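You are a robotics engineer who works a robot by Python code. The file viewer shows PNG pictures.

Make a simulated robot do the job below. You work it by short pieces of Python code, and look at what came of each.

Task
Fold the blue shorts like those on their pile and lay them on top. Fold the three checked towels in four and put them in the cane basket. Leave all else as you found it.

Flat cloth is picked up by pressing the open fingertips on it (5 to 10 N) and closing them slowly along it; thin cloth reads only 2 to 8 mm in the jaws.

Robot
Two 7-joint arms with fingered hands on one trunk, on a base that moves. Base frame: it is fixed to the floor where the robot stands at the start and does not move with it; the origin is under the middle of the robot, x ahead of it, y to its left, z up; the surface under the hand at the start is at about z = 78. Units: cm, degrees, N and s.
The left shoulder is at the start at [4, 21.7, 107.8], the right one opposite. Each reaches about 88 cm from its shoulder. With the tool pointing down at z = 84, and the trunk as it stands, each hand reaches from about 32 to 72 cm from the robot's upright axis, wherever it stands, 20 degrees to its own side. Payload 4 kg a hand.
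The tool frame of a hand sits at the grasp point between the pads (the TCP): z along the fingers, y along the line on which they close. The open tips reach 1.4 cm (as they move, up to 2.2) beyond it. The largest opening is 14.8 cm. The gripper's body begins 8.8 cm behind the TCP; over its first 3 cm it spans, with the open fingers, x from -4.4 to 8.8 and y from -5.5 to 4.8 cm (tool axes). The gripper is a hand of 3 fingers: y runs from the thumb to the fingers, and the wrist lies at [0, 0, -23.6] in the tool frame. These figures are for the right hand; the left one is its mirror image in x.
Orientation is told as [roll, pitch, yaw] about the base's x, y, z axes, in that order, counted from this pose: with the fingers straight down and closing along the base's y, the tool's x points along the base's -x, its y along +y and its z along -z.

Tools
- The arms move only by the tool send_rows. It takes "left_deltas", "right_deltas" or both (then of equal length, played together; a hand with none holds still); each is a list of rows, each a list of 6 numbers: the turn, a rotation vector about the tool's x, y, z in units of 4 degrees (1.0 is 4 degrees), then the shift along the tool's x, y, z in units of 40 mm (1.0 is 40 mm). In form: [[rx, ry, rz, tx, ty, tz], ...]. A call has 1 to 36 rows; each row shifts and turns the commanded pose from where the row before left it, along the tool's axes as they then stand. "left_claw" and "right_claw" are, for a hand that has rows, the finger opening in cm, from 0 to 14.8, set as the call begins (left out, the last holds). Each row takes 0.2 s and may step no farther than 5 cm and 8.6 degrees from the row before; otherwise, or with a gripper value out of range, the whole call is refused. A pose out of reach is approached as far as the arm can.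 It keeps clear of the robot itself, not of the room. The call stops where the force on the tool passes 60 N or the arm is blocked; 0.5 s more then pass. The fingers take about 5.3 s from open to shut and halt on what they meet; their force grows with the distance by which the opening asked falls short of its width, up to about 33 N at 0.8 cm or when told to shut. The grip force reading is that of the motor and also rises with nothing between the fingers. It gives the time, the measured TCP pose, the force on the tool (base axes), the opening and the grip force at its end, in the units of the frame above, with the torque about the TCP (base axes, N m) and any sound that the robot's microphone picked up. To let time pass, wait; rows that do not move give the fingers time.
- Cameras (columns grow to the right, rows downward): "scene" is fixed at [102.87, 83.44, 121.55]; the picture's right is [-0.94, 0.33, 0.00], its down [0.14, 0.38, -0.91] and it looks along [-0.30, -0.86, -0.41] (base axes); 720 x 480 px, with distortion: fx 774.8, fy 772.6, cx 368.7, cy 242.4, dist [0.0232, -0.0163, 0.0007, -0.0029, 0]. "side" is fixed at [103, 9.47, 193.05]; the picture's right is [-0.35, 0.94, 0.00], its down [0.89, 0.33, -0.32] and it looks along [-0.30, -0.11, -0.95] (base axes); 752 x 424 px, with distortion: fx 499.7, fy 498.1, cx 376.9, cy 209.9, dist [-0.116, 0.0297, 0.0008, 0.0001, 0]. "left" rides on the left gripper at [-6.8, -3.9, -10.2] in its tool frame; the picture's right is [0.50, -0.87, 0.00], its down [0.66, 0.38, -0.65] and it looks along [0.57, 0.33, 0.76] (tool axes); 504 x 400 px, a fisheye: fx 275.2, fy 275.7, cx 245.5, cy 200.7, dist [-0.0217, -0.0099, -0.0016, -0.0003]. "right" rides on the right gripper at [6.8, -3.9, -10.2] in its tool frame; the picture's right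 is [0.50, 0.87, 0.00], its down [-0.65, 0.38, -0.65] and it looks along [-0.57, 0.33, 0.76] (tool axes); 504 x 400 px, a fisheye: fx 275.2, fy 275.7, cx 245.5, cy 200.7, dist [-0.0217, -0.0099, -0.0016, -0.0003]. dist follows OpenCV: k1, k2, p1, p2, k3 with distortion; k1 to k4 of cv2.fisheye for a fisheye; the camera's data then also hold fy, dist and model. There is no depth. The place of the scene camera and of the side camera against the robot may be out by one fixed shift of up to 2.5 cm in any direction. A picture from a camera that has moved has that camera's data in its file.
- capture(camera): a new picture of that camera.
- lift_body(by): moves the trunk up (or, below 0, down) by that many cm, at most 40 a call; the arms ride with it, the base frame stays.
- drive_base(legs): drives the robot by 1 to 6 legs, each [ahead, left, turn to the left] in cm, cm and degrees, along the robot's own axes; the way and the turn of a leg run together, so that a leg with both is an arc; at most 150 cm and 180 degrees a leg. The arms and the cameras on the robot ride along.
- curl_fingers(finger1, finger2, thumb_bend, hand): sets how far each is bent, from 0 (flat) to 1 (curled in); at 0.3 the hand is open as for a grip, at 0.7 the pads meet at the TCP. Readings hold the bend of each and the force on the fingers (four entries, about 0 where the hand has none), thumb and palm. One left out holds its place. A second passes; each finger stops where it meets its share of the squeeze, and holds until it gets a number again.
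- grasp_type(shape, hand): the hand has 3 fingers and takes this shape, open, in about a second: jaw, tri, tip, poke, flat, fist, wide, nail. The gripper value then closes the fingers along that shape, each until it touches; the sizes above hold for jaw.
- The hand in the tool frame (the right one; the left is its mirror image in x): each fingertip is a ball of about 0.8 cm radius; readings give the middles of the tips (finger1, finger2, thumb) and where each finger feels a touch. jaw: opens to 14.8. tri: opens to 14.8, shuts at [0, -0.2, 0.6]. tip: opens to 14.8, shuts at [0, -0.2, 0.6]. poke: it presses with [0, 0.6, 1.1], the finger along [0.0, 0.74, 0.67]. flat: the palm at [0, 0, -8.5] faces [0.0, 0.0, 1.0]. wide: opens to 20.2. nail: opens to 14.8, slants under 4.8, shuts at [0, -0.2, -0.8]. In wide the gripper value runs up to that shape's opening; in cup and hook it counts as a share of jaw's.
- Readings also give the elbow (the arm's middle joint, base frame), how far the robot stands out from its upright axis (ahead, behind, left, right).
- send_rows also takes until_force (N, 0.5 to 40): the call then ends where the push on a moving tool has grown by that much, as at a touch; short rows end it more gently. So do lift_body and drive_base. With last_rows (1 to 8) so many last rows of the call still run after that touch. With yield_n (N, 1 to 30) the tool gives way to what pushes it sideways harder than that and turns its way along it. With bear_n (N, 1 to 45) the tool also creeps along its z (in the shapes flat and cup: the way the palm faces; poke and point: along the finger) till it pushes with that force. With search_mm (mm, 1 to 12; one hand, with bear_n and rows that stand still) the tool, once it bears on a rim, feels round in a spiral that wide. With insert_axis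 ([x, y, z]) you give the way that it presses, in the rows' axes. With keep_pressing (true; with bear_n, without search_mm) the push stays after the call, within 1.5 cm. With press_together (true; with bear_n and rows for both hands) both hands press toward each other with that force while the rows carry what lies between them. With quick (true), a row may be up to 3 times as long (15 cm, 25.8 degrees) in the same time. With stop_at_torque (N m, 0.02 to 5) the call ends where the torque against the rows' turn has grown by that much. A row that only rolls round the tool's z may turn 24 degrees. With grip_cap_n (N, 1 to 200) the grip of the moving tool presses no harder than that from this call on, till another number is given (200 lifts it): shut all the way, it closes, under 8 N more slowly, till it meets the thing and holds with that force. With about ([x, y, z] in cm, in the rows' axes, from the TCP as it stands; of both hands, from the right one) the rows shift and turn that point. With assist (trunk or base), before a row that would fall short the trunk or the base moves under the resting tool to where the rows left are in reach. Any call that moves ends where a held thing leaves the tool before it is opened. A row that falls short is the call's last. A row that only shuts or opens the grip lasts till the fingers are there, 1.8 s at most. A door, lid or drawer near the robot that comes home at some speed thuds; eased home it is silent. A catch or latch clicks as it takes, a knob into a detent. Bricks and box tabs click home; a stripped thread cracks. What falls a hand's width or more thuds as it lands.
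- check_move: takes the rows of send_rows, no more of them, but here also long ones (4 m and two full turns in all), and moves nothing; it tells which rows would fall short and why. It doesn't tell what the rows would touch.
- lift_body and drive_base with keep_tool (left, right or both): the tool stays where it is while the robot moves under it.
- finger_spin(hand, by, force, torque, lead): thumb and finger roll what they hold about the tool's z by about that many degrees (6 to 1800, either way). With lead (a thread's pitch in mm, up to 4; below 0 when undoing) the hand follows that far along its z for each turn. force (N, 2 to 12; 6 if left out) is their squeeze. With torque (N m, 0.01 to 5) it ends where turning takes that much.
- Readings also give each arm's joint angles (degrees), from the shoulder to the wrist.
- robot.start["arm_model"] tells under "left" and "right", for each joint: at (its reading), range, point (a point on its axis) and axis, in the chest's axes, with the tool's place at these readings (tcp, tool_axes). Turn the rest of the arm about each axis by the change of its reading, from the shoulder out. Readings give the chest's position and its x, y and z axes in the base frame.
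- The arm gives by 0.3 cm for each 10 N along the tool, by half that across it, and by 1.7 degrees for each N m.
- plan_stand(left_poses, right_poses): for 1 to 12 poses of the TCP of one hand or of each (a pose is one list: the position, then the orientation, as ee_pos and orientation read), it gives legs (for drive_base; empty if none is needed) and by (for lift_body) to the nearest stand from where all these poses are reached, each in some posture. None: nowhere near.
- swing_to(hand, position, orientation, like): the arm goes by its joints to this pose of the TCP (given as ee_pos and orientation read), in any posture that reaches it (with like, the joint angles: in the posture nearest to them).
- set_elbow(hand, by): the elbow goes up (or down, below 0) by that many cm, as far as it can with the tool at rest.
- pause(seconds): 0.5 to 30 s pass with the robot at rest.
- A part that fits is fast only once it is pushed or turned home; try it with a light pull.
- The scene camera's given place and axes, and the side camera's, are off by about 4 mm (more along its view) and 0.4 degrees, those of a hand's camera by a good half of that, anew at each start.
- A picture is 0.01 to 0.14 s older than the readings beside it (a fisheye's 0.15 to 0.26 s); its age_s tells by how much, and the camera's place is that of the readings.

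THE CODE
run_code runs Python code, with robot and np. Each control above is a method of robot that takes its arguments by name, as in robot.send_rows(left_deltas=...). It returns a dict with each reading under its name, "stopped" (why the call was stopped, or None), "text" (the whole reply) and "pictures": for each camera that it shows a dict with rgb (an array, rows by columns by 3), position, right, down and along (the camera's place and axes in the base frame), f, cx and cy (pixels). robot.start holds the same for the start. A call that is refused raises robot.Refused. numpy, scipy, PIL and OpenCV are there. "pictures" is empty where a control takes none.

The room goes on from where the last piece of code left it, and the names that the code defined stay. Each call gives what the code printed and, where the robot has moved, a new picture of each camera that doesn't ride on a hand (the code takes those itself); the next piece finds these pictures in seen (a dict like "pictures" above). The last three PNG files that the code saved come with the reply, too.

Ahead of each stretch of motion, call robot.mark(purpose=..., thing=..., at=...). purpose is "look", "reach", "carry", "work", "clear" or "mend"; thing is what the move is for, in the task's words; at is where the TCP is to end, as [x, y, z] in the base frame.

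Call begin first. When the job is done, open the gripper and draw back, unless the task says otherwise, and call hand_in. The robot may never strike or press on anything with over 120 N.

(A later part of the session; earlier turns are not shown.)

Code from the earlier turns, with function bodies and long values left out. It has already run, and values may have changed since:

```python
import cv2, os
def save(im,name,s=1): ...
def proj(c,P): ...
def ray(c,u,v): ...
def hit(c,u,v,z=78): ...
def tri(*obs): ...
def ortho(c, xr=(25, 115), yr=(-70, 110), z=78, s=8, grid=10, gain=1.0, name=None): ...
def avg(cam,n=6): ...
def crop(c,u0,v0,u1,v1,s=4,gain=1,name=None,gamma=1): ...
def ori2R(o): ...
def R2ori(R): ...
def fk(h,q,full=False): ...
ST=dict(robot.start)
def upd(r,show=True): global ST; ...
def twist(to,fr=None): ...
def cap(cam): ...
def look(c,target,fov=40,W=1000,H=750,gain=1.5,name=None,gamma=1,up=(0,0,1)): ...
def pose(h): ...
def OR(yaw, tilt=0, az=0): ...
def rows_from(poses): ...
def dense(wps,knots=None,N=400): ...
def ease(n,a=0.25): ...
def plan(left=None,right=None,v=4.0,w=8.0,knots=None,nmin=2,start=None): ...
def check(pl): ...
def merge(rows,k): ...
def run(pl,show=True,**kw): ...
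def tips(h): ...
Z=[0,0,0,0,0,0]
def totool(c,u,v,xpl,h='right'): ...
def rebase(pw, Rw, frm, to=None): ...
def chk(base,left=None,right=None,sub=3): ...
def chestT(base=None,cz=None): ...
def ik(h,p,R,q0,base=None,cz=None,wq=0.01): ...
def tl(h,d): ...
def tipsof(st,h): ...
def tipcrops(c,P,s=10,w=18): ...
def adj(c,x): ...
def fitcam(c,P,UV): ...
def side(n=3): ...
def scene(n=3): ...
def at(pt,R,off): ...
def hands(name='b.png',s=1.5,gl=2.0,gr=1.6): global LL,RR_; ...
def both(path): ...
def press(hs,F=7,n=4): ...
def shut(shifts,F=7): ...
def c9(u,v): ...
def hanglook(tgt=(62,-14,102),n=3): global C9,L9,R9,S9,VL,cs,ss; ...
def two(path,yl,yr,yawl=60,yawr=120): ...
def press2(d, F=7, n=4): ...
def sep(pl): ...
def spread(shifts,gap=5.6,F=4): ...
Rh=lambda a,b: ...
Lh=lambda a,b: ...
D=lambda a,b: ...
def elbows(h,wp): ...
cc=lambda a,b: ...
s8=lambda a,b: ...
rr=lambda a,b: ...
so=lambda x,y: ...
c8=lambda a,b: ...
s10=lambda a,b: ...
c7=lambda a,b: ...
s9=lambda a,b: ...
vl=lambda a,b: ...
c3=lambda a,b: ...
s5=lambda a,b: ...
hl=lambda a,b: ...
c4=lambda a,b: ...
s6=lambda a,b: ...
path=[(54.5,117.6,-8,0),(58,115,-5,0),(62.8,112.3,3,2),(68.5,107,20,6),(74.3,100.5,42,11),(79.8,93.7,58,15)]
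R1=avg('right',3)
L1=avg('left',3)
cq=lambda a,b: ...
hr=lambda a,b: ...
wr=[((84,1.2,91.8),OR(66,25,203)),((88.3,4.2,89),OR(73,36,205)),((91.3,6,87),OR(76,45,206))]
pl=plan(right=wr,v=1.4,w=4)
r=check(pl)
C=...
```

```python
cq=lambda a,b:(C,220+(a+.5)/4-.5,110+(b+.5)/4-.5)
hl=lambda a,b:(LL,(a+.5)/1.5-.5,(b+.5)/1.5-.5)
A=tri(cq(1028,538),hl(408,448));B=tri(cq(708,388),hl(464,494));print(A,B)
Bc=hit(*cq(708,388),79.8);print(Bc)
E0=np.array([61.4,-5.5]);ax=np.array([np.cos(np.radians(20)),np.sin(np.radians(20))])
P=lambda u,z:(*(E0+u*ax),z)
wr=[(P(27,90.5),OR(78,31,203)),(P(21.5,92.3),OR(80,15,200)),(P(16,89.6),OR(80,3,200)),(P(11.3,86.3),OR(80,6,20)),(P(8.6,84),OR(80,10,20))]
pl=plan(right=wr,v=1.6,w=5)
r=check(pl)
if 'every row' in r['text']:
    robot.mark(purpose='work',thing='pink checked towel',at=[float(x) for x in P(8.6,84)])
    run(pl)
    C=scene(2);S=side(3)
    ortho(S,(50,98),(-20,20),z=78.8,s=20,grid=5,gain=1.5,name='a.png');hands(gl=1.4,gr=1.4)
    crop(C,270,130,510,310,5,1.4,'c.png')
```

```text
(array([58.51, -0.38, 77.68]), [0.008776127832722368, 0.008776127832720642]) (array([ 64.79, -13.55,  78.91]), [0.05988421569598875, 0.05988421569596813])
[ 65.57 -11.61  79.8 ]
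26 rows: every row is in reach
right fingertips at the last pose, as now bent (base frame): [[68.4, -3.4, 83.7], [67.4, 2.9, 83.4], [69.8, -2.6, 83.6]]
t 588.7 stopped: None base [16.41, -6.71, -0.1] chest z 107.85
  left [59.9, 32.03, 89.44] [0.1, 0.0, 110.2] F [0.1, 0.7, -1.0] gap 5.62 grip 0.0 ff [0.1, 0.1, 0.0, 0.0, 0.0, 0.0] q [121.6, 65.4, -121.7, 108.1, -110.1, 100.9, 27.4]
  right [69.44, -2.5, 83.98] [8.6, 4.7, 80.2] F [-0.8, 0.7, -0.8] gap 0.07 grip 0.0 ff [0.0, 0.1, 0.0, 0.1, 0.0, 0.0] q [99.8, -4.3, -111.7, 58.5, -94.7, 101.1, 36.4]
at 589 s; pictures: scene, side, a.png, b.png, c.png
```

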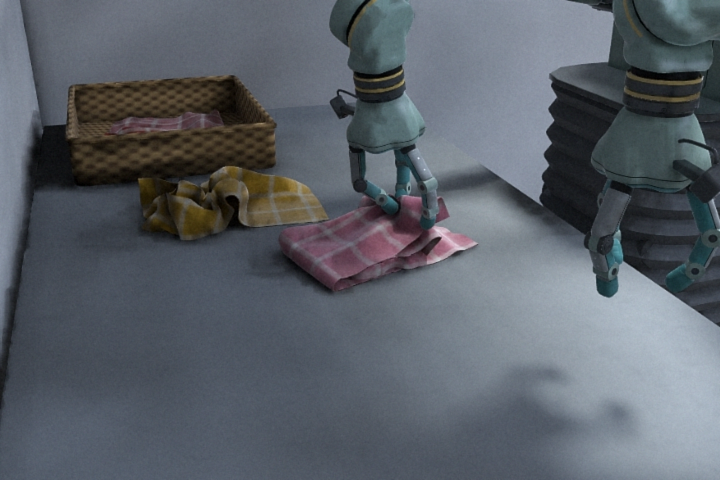

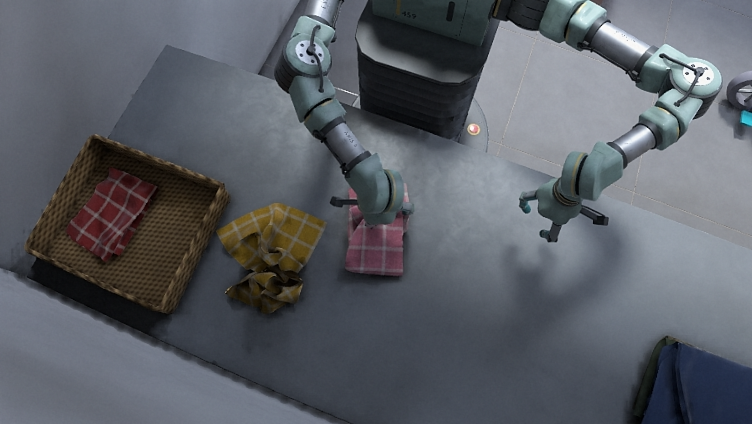

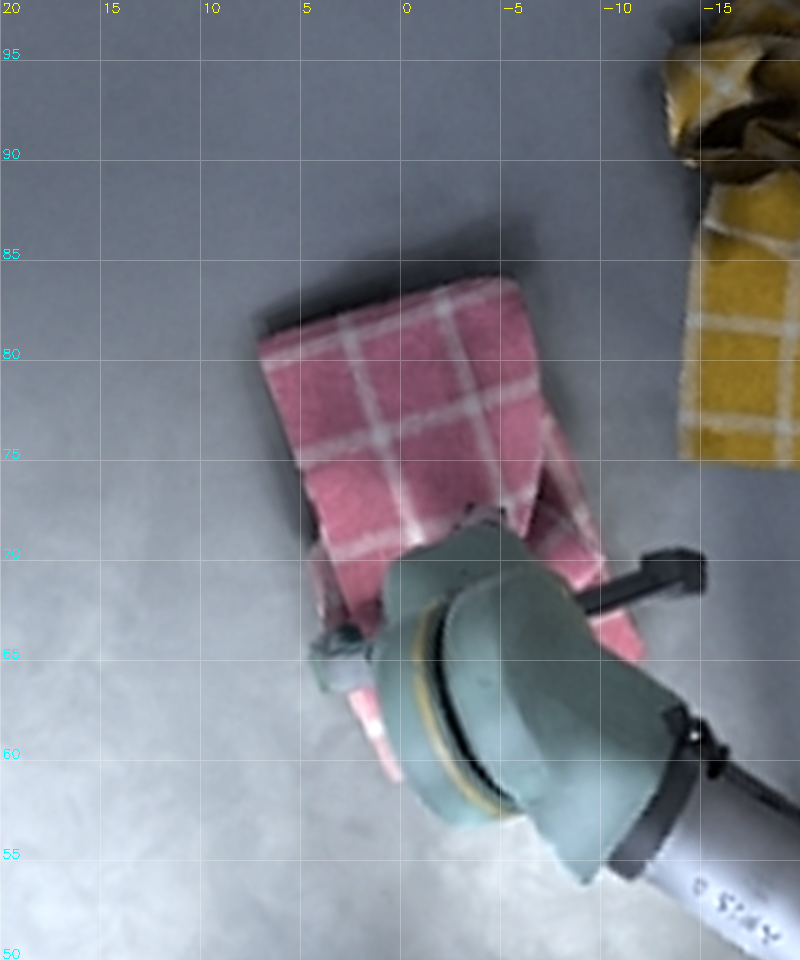

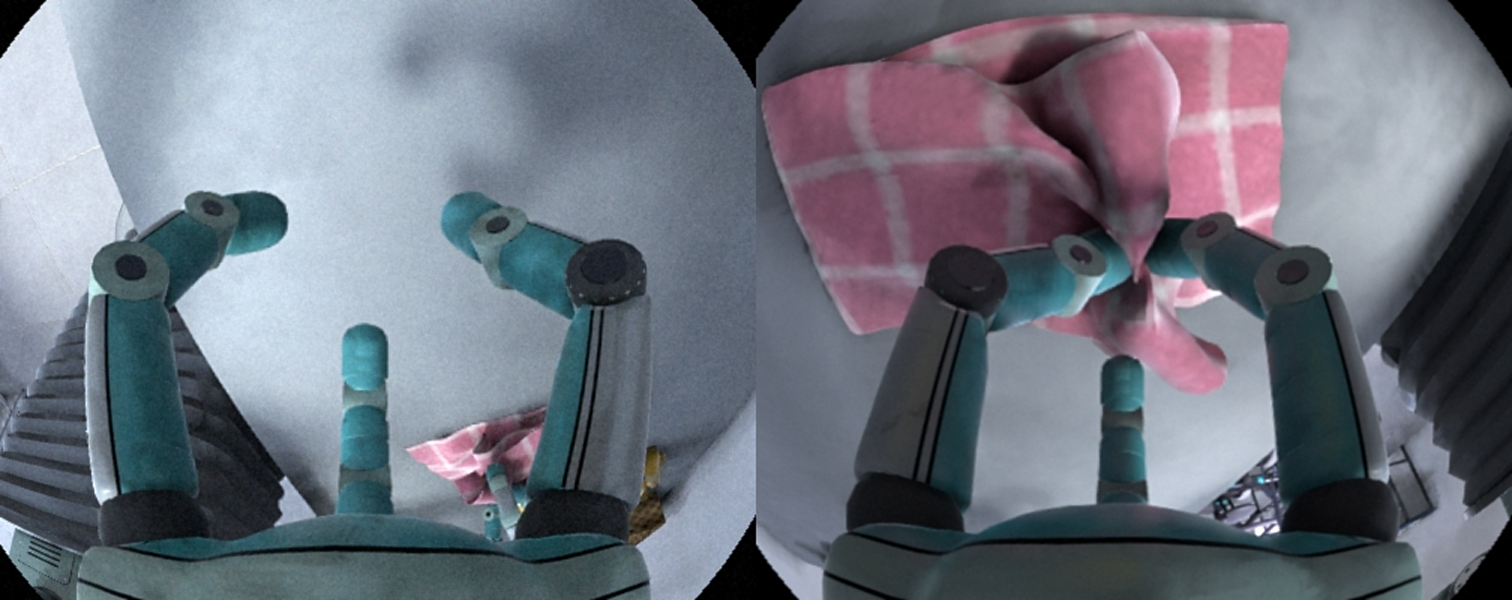

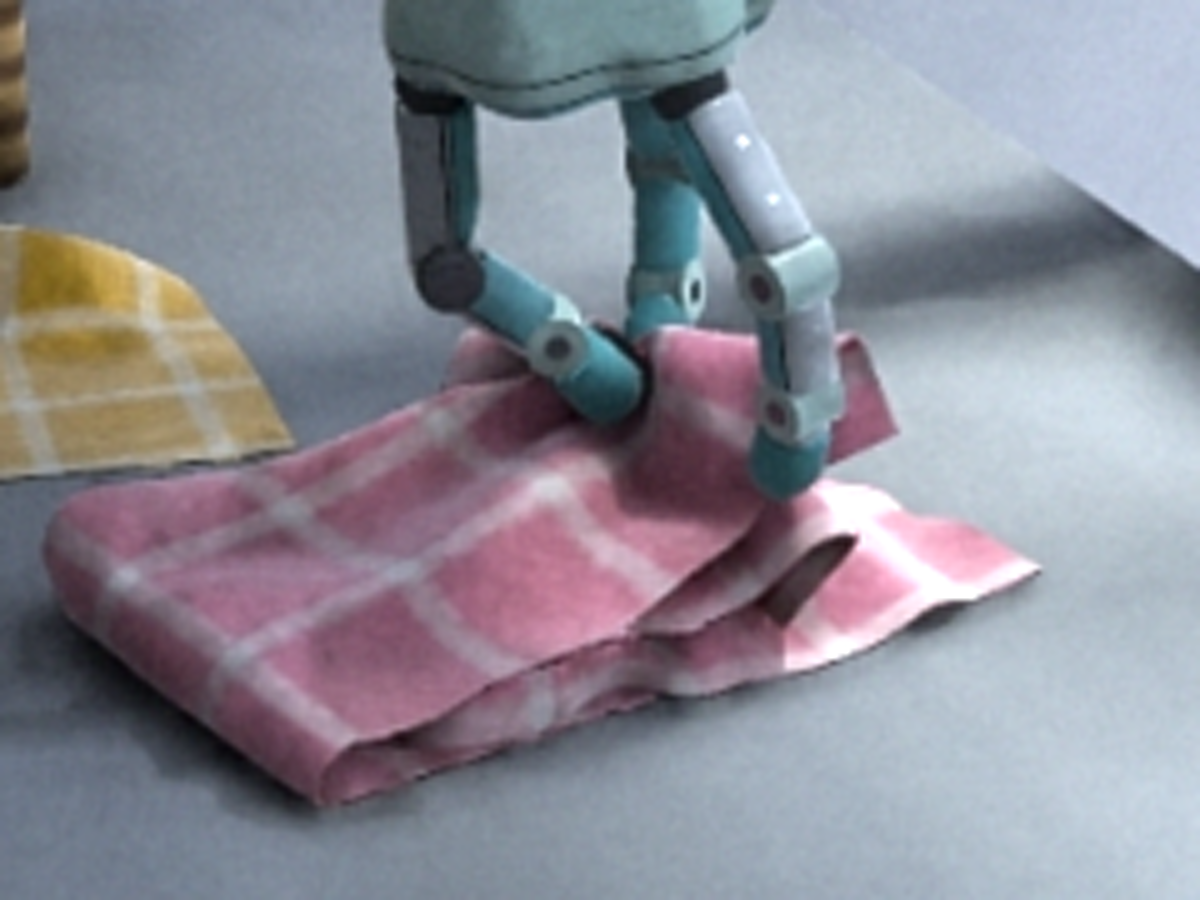

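```python
robot.mark(purpose='clear',thing='pink checked towel',at=[68.8,-3,82.6])
run(plan(right=[((68.8,-3.0,82.5),OR(80,10,20))],v=0.8,nmin=3),show=False)
upd(robot.curl_fingers(finger1=.5,thumb_bend=.56,hand='right'))
wr=[((69.3,-2.7,86.5),OR(80,8,10)),((73.5,-0.5,87),OR(78,7,310)),((76.2,0.7,84.5),OR(77,7,287))]
pl=plan(right=wr,v=1.6,w=5)
r=check(pl)
if 'every row' in r['text']:
    robot.mark(purpose='reach',thing='pink checked towel',at=[76.2,0.7,80])
    r=run(pl)
    if r['stopped']: r=run(plan(right=wr if pose('right')[0][2]<85 else wr[1:],v=1.6,w=5))
    C=scene(2);S=side(3);R1=avg('right',2)
    im=ortho(R1,(56,90),(-16,12),z=79.8,s=28,grid=2,gain=1.3)
    for t in tips('right'): cv2.circle(im,(int((12-t[1])*28),int((90-t[0])*28)),10,(255,255,0),2)
    save(im,'a.png');hands(gl=1.4,gr=1.4)
    crop(C,270,130,510,310,5,1.4,'c.png')
```

```text
t 590.9 stopped: None base [16.41, -6.71, -0.1] chest z 107.85
  left [59.9, 32.03, 89.44] [0.1, 0.0, 110.1] F [0.6, 0.6, -0.5] gap 5.62 grip 0.0 ff [0.0, 0.0, 0.0, 0.0, 0.0, 0.1] q [121.6, 65.4, -121.7, 108.1, -110.1, 100.9, 27.4]
  right [68.82, -3.0, 82.51] [8.7, 5.2, 80.5] F [-0.7, 0.7, -0.2] gap 5.24 grip 0.0 ff [0.0, 0.0, 0.0, 0.1, 0.1, 0.0] q [98.7, -3.3, -112.0, 61.1, -95.3, 99.5, 38.3]
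12 rows: every row is in reach
right fingertips at the last pose, as now bent (base frame): [[73.2, -2.5, 83.6], [74.5, 6.2, 84.6], [79.5, 0.0, 83.7]]
t 593.7 stopped: None base [16.41, -6.71, -0.1] chest z 107.85
  left [59.9, 32.04, 89.43] [0.1, 0.0, 110.1] F [0.3, 0.3, -0.9] gap 5.62 grip 0.1 ff [0.1, 0.1, 0.0, 0.0, 0.0, 0.0] q [121.7, 65.5, -121.7, 108.2, -110.1, 100.9, 27.5]
  right [76.23, 0.73, 84.49] [3.9, -5.9, 77.0] F [-1.2, 0.4, 0.3] gap 5.29 grip 0.1 ff [0.0, 0.1, 0.0, 0.0, 0.0, 0.0] q [96.2, -8.4, -107.9, 41.0, -93.9, 94.8, 30.4]
at 594 s; pictures: scene, side, a.png, b.png, c.png
```

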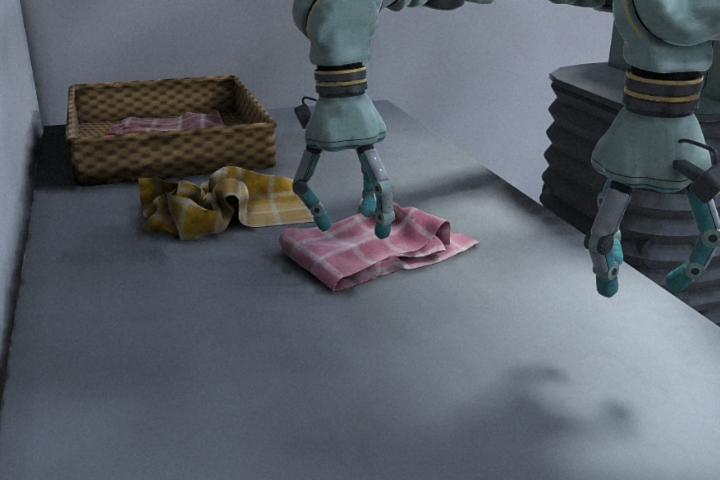

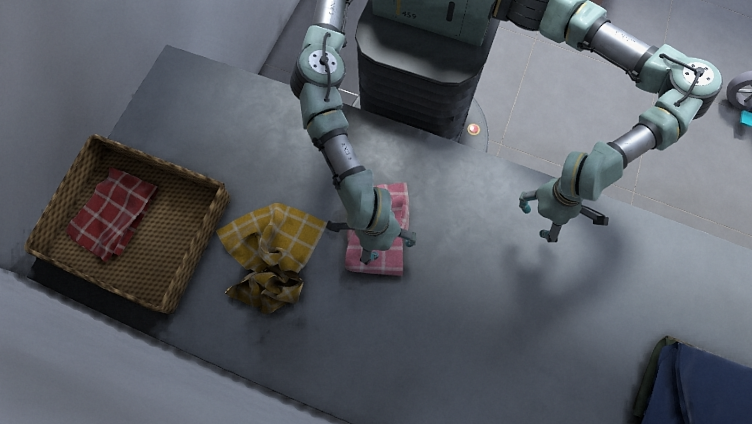

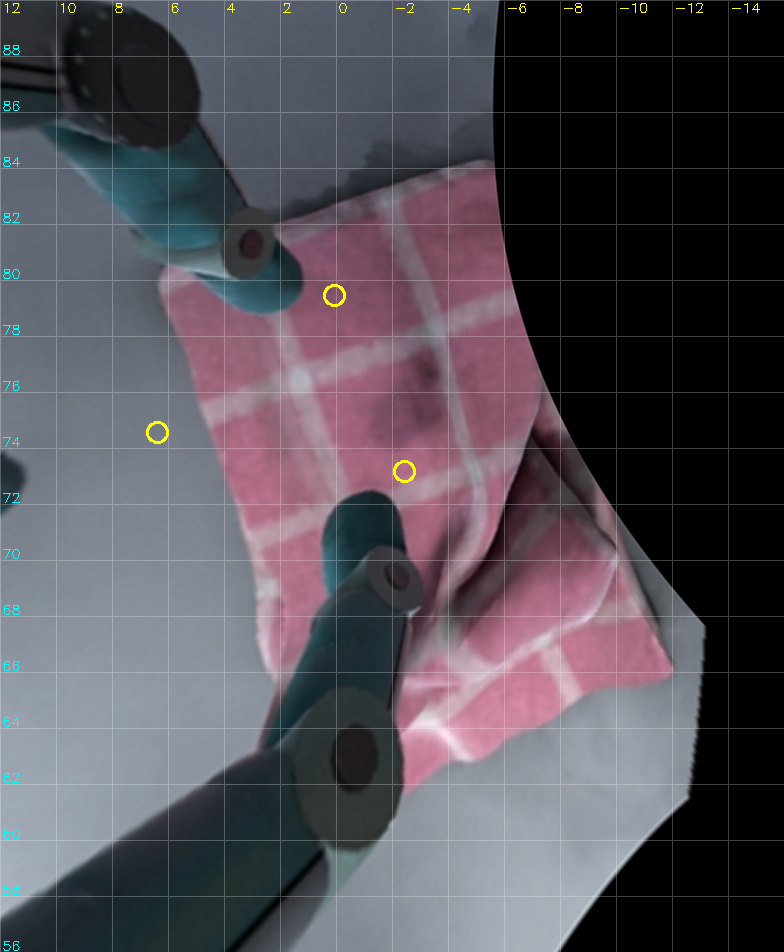

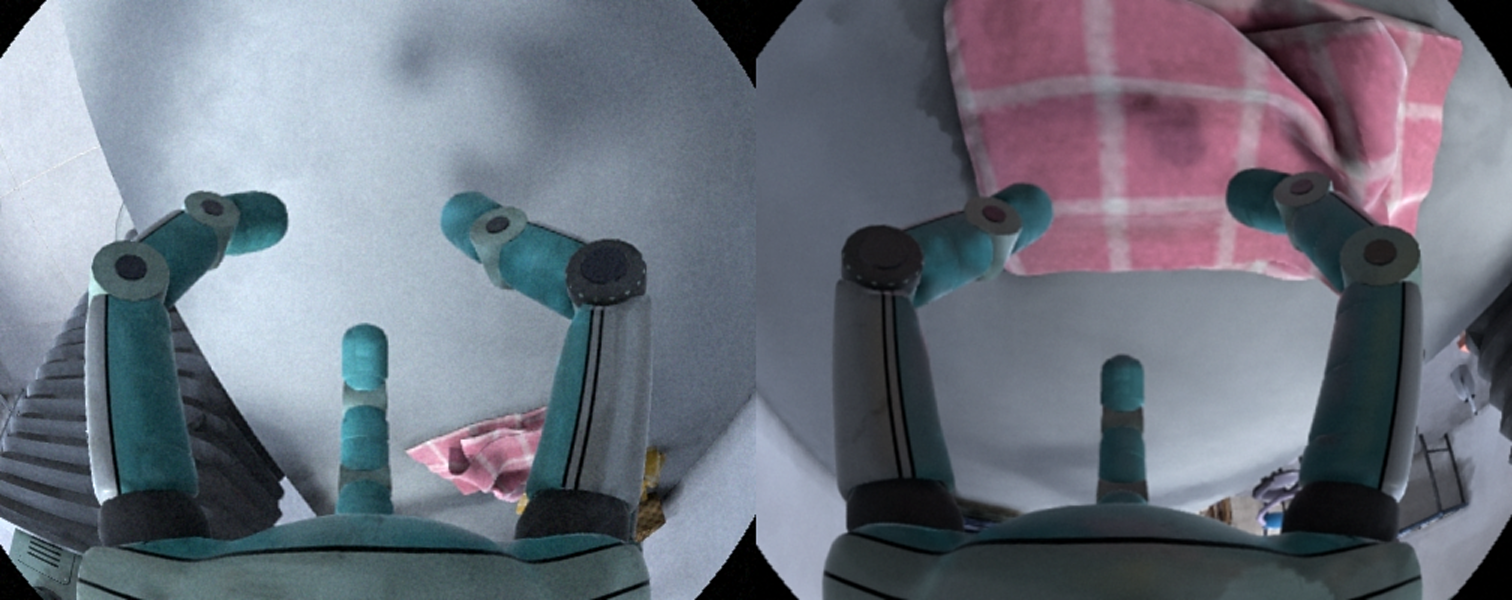

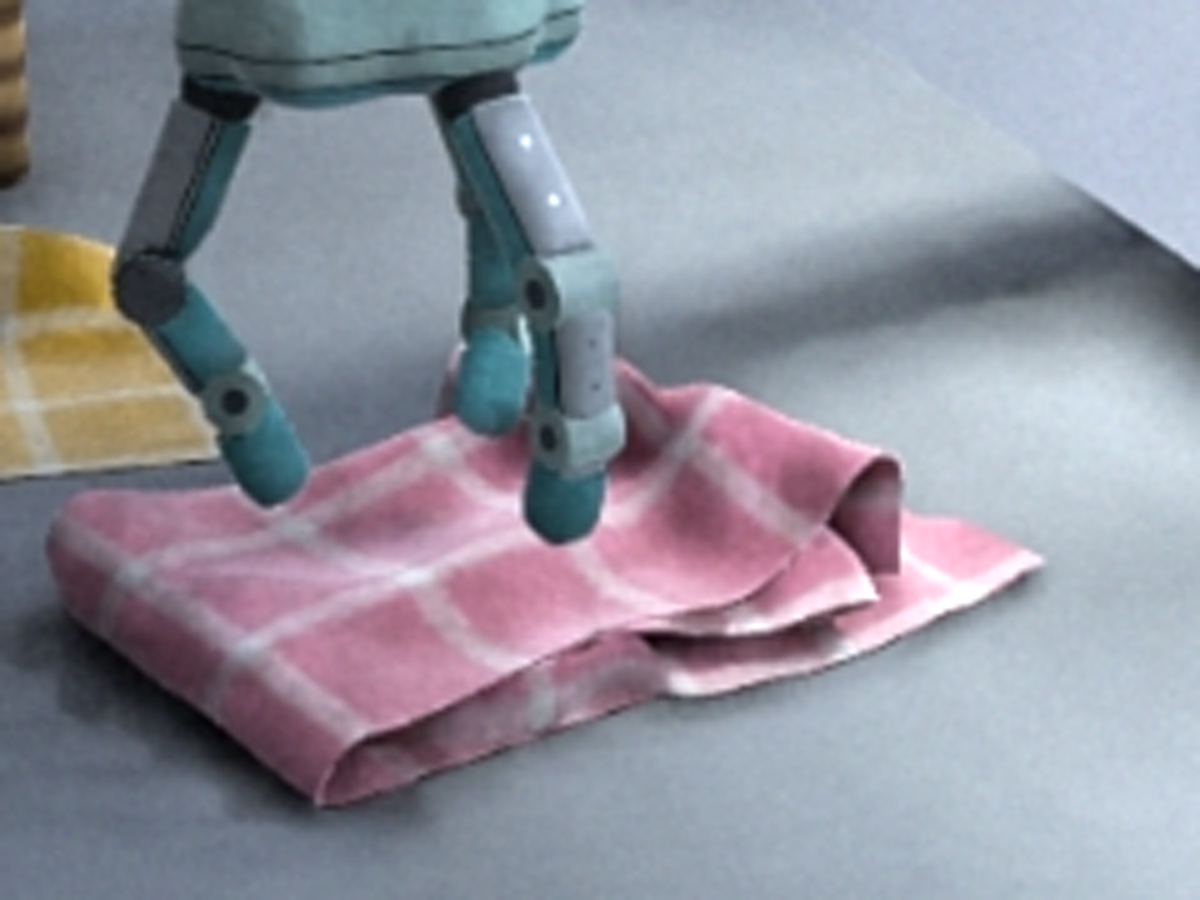

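```python
run(plan(right=[((76.4,0.7,81.8),OR(77,7,287))],v=1.2,nmin=3),show=False)
press2({'right':(0.1,0)},11,n=5)
if ST['right_wrist_force'][2]<9: upd(robot.send_rows(right_deltas=[Z]*3,bear_n=11,keep_pressing=True))
print(tips('right'))
upd(robot.curl_fingers(finger1=.76,thumb_bend=.76,finger2=.43,hand='right'));print(ST['right_bend'],ST['right_fingertips'])
R1=avg('right',2);save(np.clip(R1['rgb']*1.3,0,255).astype(np.uint8),'b.png',2)
C=scene(2);crop(C,270,130,510,310,5,1.4,'c.png')
```

```text
t 596.6 stopped: None base [16.41, -6.71, -0.0] chest z 107.85
  left [59.85, 32.02, 89.46] [0.1, 0.0, 110.1] F [0.7, 0.6, -0.8] gap 5.62 grip 0.0 ff [0.0, 0.0, 0.1, 0.1, 0.0, 0.0] q [121.5, 65.3, -121.7, 108.0, -110.1, 100.8, 27.4]
  right [76.52, 0.73, 79.93] [3.2, -5.9, 76.7] F [-1.1, 1.2, 12.0] gap 5.26 grip 0.1 ff [0.0, 0.1, 0.1, 0.0, 0.0, 0.0] q [91.4, -9.3, -108.6, 38.6, -95.1, 90.4, 31.5]
[[73.32 -2.33 79.18]
 [74.89  6.38 80.02]
 [79.7   0.08 79.2 ]]
t 598.0 stopped: None base [16.41, -6.71, -0.0] chest z 107.85
  left [59.86, 32.03, 89.47] [0.1, 0.0, 110.2] F [1.0, 0.2, -0.3] gap 5.62 grip 0.0 ff [0.1, 0.0, 0.1, 0.1, 0.0, 0.0] q [121.6, 65.4, -121.7, 108.0, -110.1, 100.8, 27.4]
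  right [76.46, 0.73, 79.77] [3.3, -6.2, 76.6] F [-1.7, -0.2, 8.4] gap 0.25 grip 0.1 ff [0.0, 0.0, 0.1, 0.0, 0.0, 0.0] q [91.3, -9.0, -108.5, 39.2, -95.0, 90.1, 31.9]
[0.66, 0.43, 0.76] [[1.34, 0.95, 0.61], [-5.1, 2.86, 0.6], [0.0, -0.02, 0.16]]
at 598 s; pictures: scene, side, b.png, c.png
```

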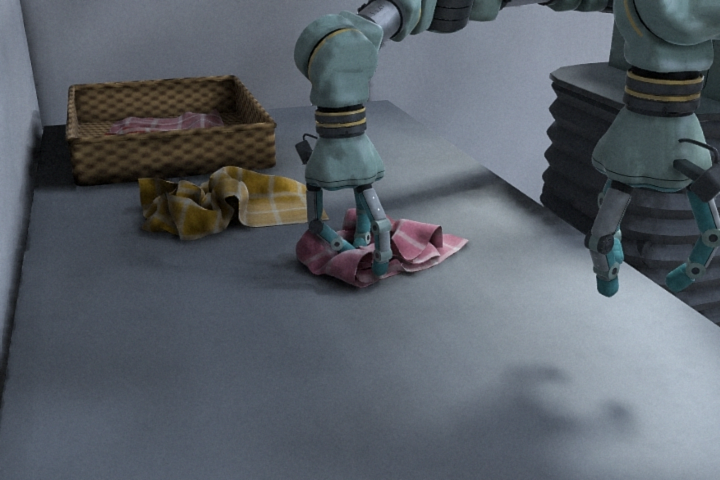

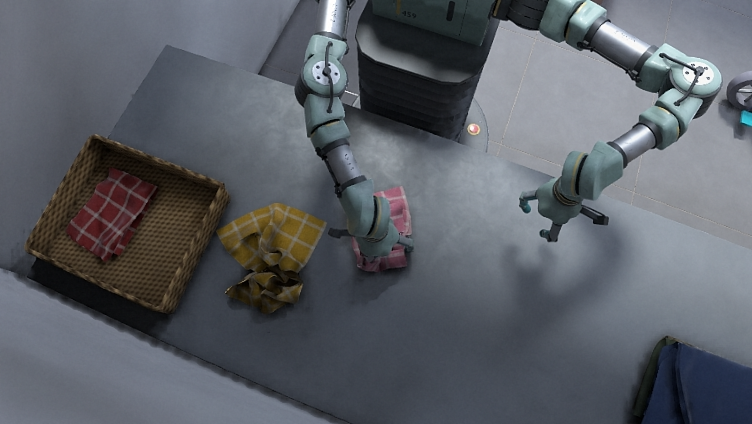

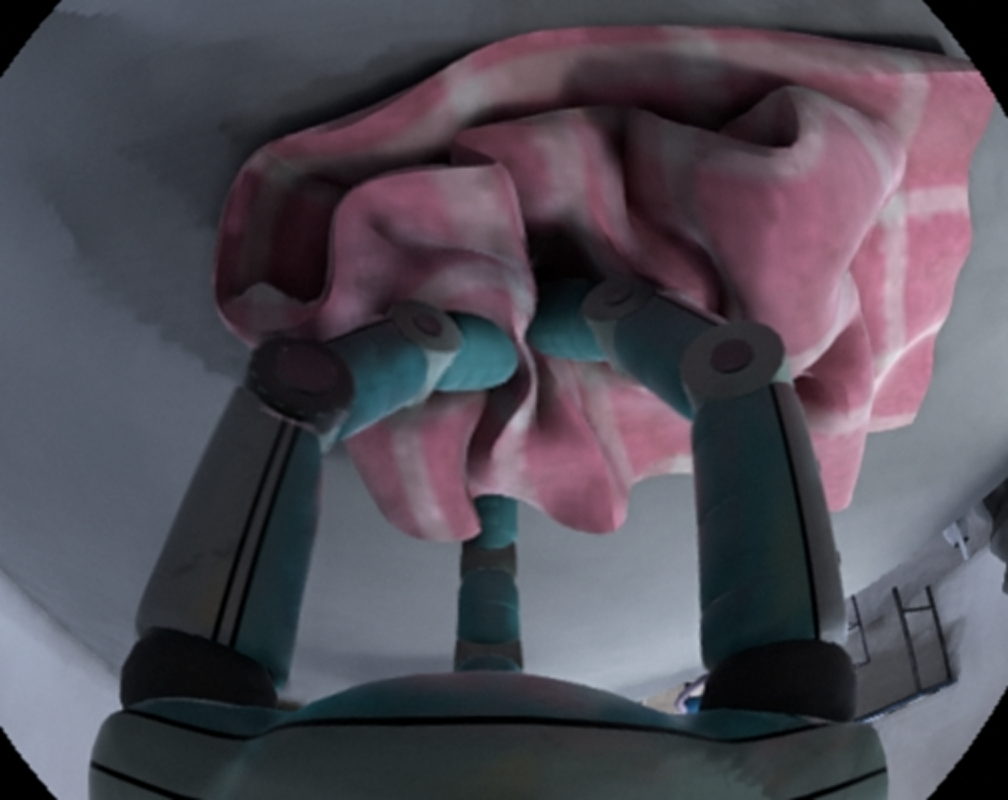

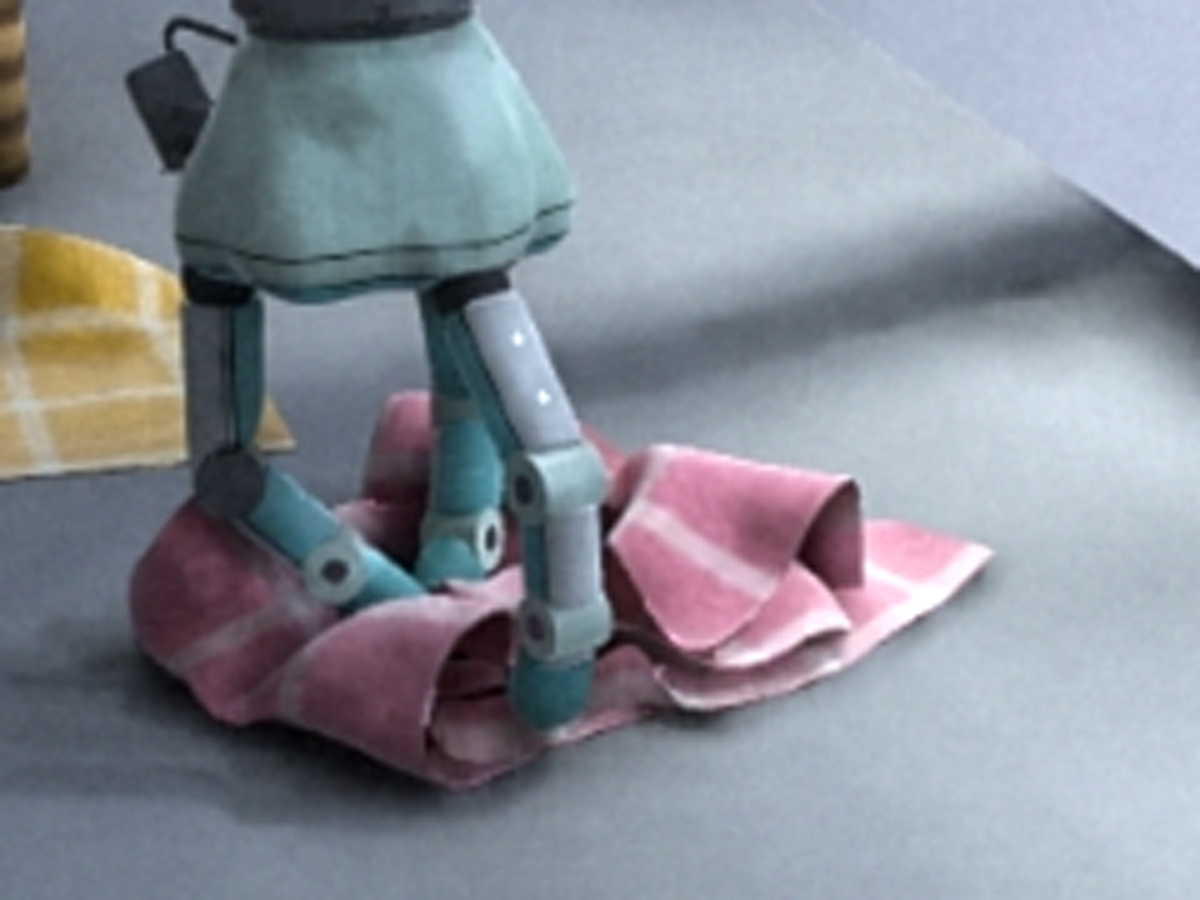

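```python
robot.mark(purpose='carry',thing='pink checked towel',at=[74.5,0,85.5])
run(plan(right=[((74.5,0.1,85.5),OR(77,5,287))],v=1.2,nmin=3))
R1=avg('right',2);L1=avg('left',2);hands(gl=1.4,gr=1.5)
C=scene(2);crop(C,270,130,510,310,5,1.5,'c.png')
```

```text
t 600.3 stopped: None base [16.41, -6.71, -0.1] chest z 107.85
  left [59.91, 32.04, 89.43] [0.1, 0.0, 110.2] F [0.8, 0.2, -0.4] gap 5.62 grip 0.1 ff [0.0, 0.0, 0.0, 0.0, 0.0, 0.1] q [121.6, 65.4, -121.7, 108.1, -110.1, 100.9, 27.4]
  right [74.48, 0.14, 85.1] [2.4, -4.6, 76.8] F [-1.2, 0.2, -0.5] gap 0.16 grip 0.0 ff [0.0, 0.1, 0.0, 0.0, 0.0, 0.0] q [98.6, -4.7, -107.8, 52.5, -95.3, 92.3, 39.3]
at 600 s; pictures: scene, side, b.png, c.png
```

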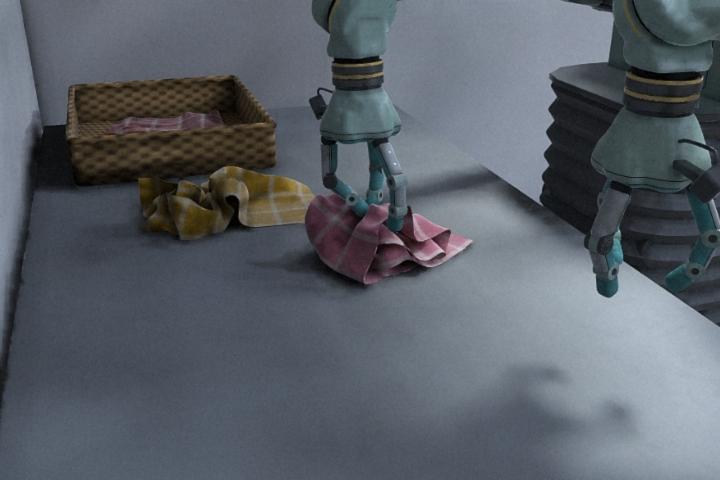

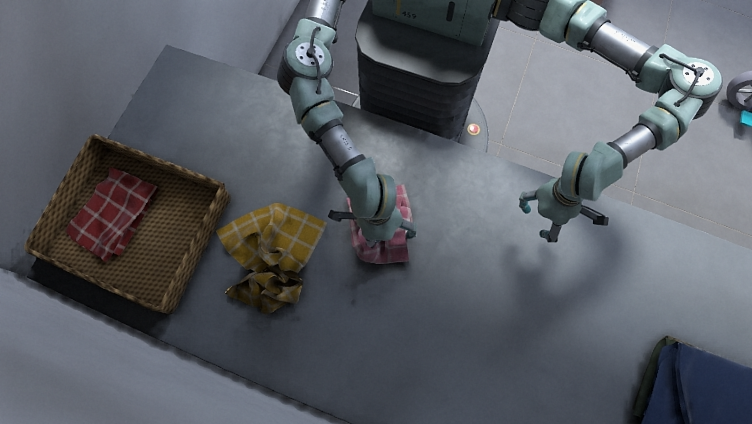

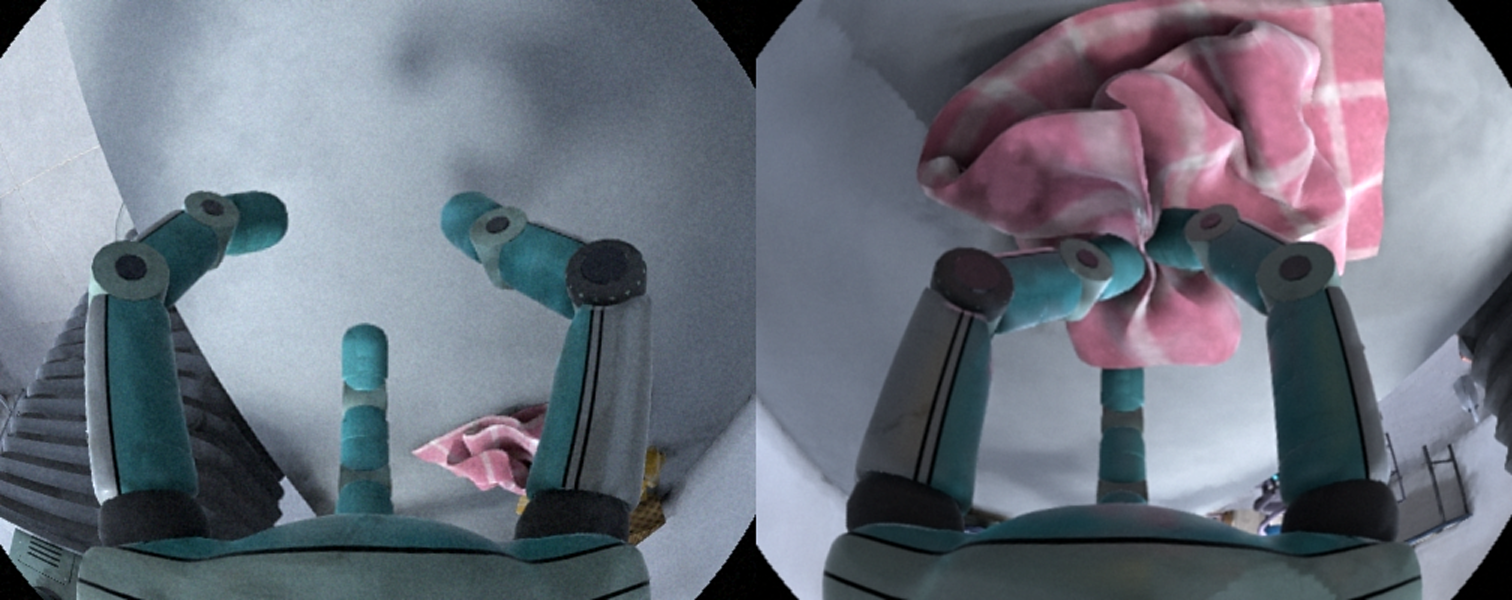

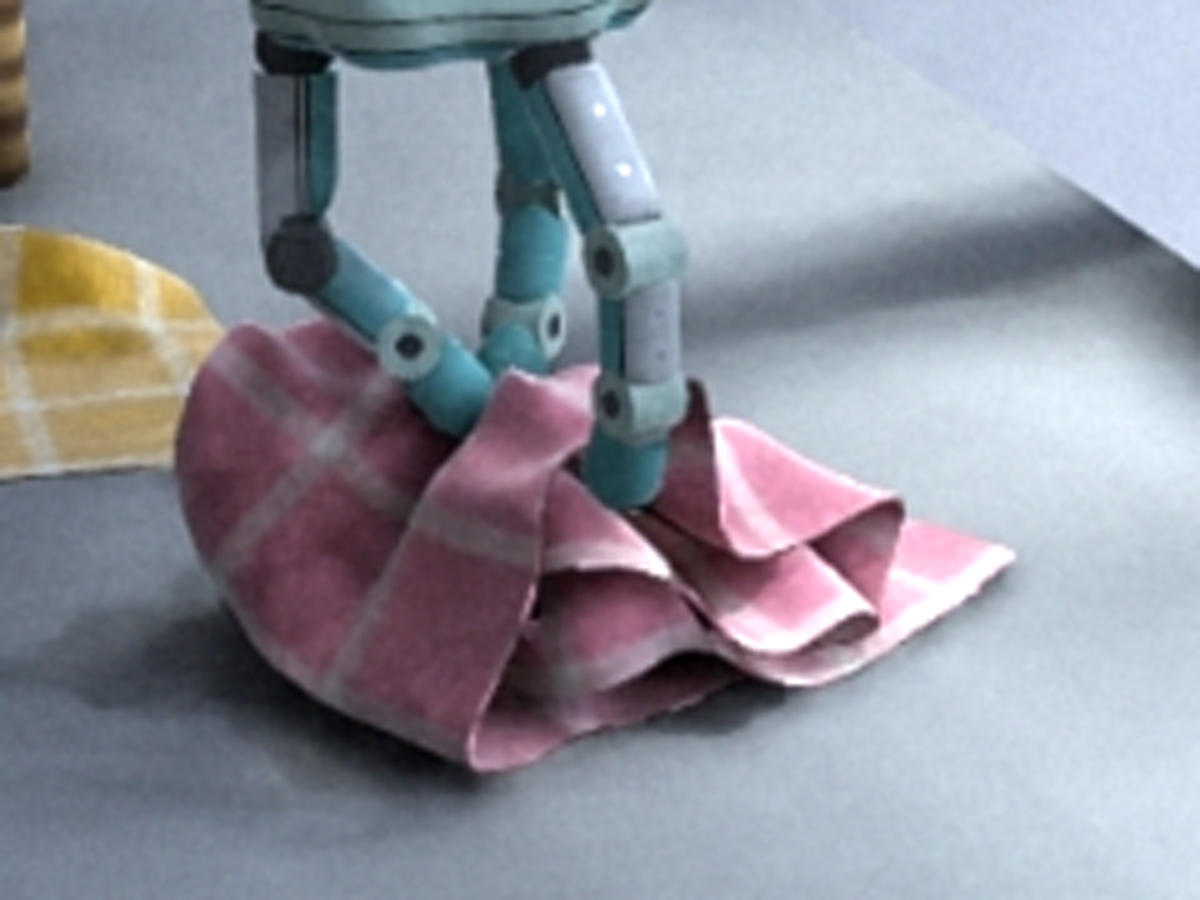

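```python
robot.mark(purpose='mend',thing='pink checked towel',at=[76.4,0.6,79.9])
run(plan(right=[((76.3,0.6,82.3),OR(77,6,287)),((76.4,0.6,80.4),OR(77,7,287))],v=1.2,nmin=3),show=False)
upd(robot.send_rows(right_deltas=[Z]*5,bear_n=6,keep_pressing=True))
if ST['right_wrist_force'][2]<4: upd(robot.send_rows(right_deltas=[Z]*3,bear_n=6,keep_pressing=True))
upd(robot.curl_fingers(finger1=.47,thumb_bend=.53,finger2=.38,hand='right'));print(ST['right_bend'],tips('right'))
hands(gl=1.4,gr=1.5)
C=scene(2);crop(C,270,130,510,310,5,1.5,'c.png')
S=side(3);ortho(S,(50,98),(-20,20),z=78.8,s=20,grid=5,gain=1.5,name='a.png')
```

```text
t 603.5 stopped: None base [16.41, -6.71, -0.1] chest z 107.85
  left [59.88, 32.03, 89.45] [0.1, 0.0, 110.2] F [0.5, 0.3, -0.5] gap 5.62 grip 0.0 ff [0.1, 0.0, 0.1, 0.0, 0.0, 0.1] q [121.6, 65.4, -121.7, 108.1, -110.1, 100.9, 27.4]
  right [76.45, 0.62, 80.23] [3.6, -5.8, 77.1] F [-1.2, 0.7, 4.4] gap 0.16 grip 0.1 ff [0.1, 0.0, 0.0, 0.0, 0.0, 0.0] q [91.9, -9.1, -108.8, 38.9, -94.6, 91.0, 30.7]
t 604.6 stopped: None base [16.4, -6.71, -0.1] chest z 107.85
  left [59.88, 32.03, 89.45] [0.1, 0.0, 110.1] F [0.8, 0.4, -0.4] gap 5.62 grip 0.1 ff [0.0, 0.0, 0.1, 0.1, 0.0, 0.1] q [121.6, 65.4, -121.7, 108.0, -110.1, 100.8, 27.4]
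  right [76.44, 0.65, 80.28] [3.3, -5.8, 77.2] F [-1.8, 1.2, 5.3] gap 5.89 grip 0.0 ff [0.0, 0.1, 0.0, 0.0, 0.0, 0.0] q [92.0, -9.1, -108.8, 39.2, -94.8, 90.8, 31.1]
[0.47, 0.38, 0.54] [[73.05 -2.87 79.38]
 [74.54  7.16 80.43]
 [79.84 -0.04 79.57]]
at 605 s; pictures: scene, side, b.png, c.png, a.png
```

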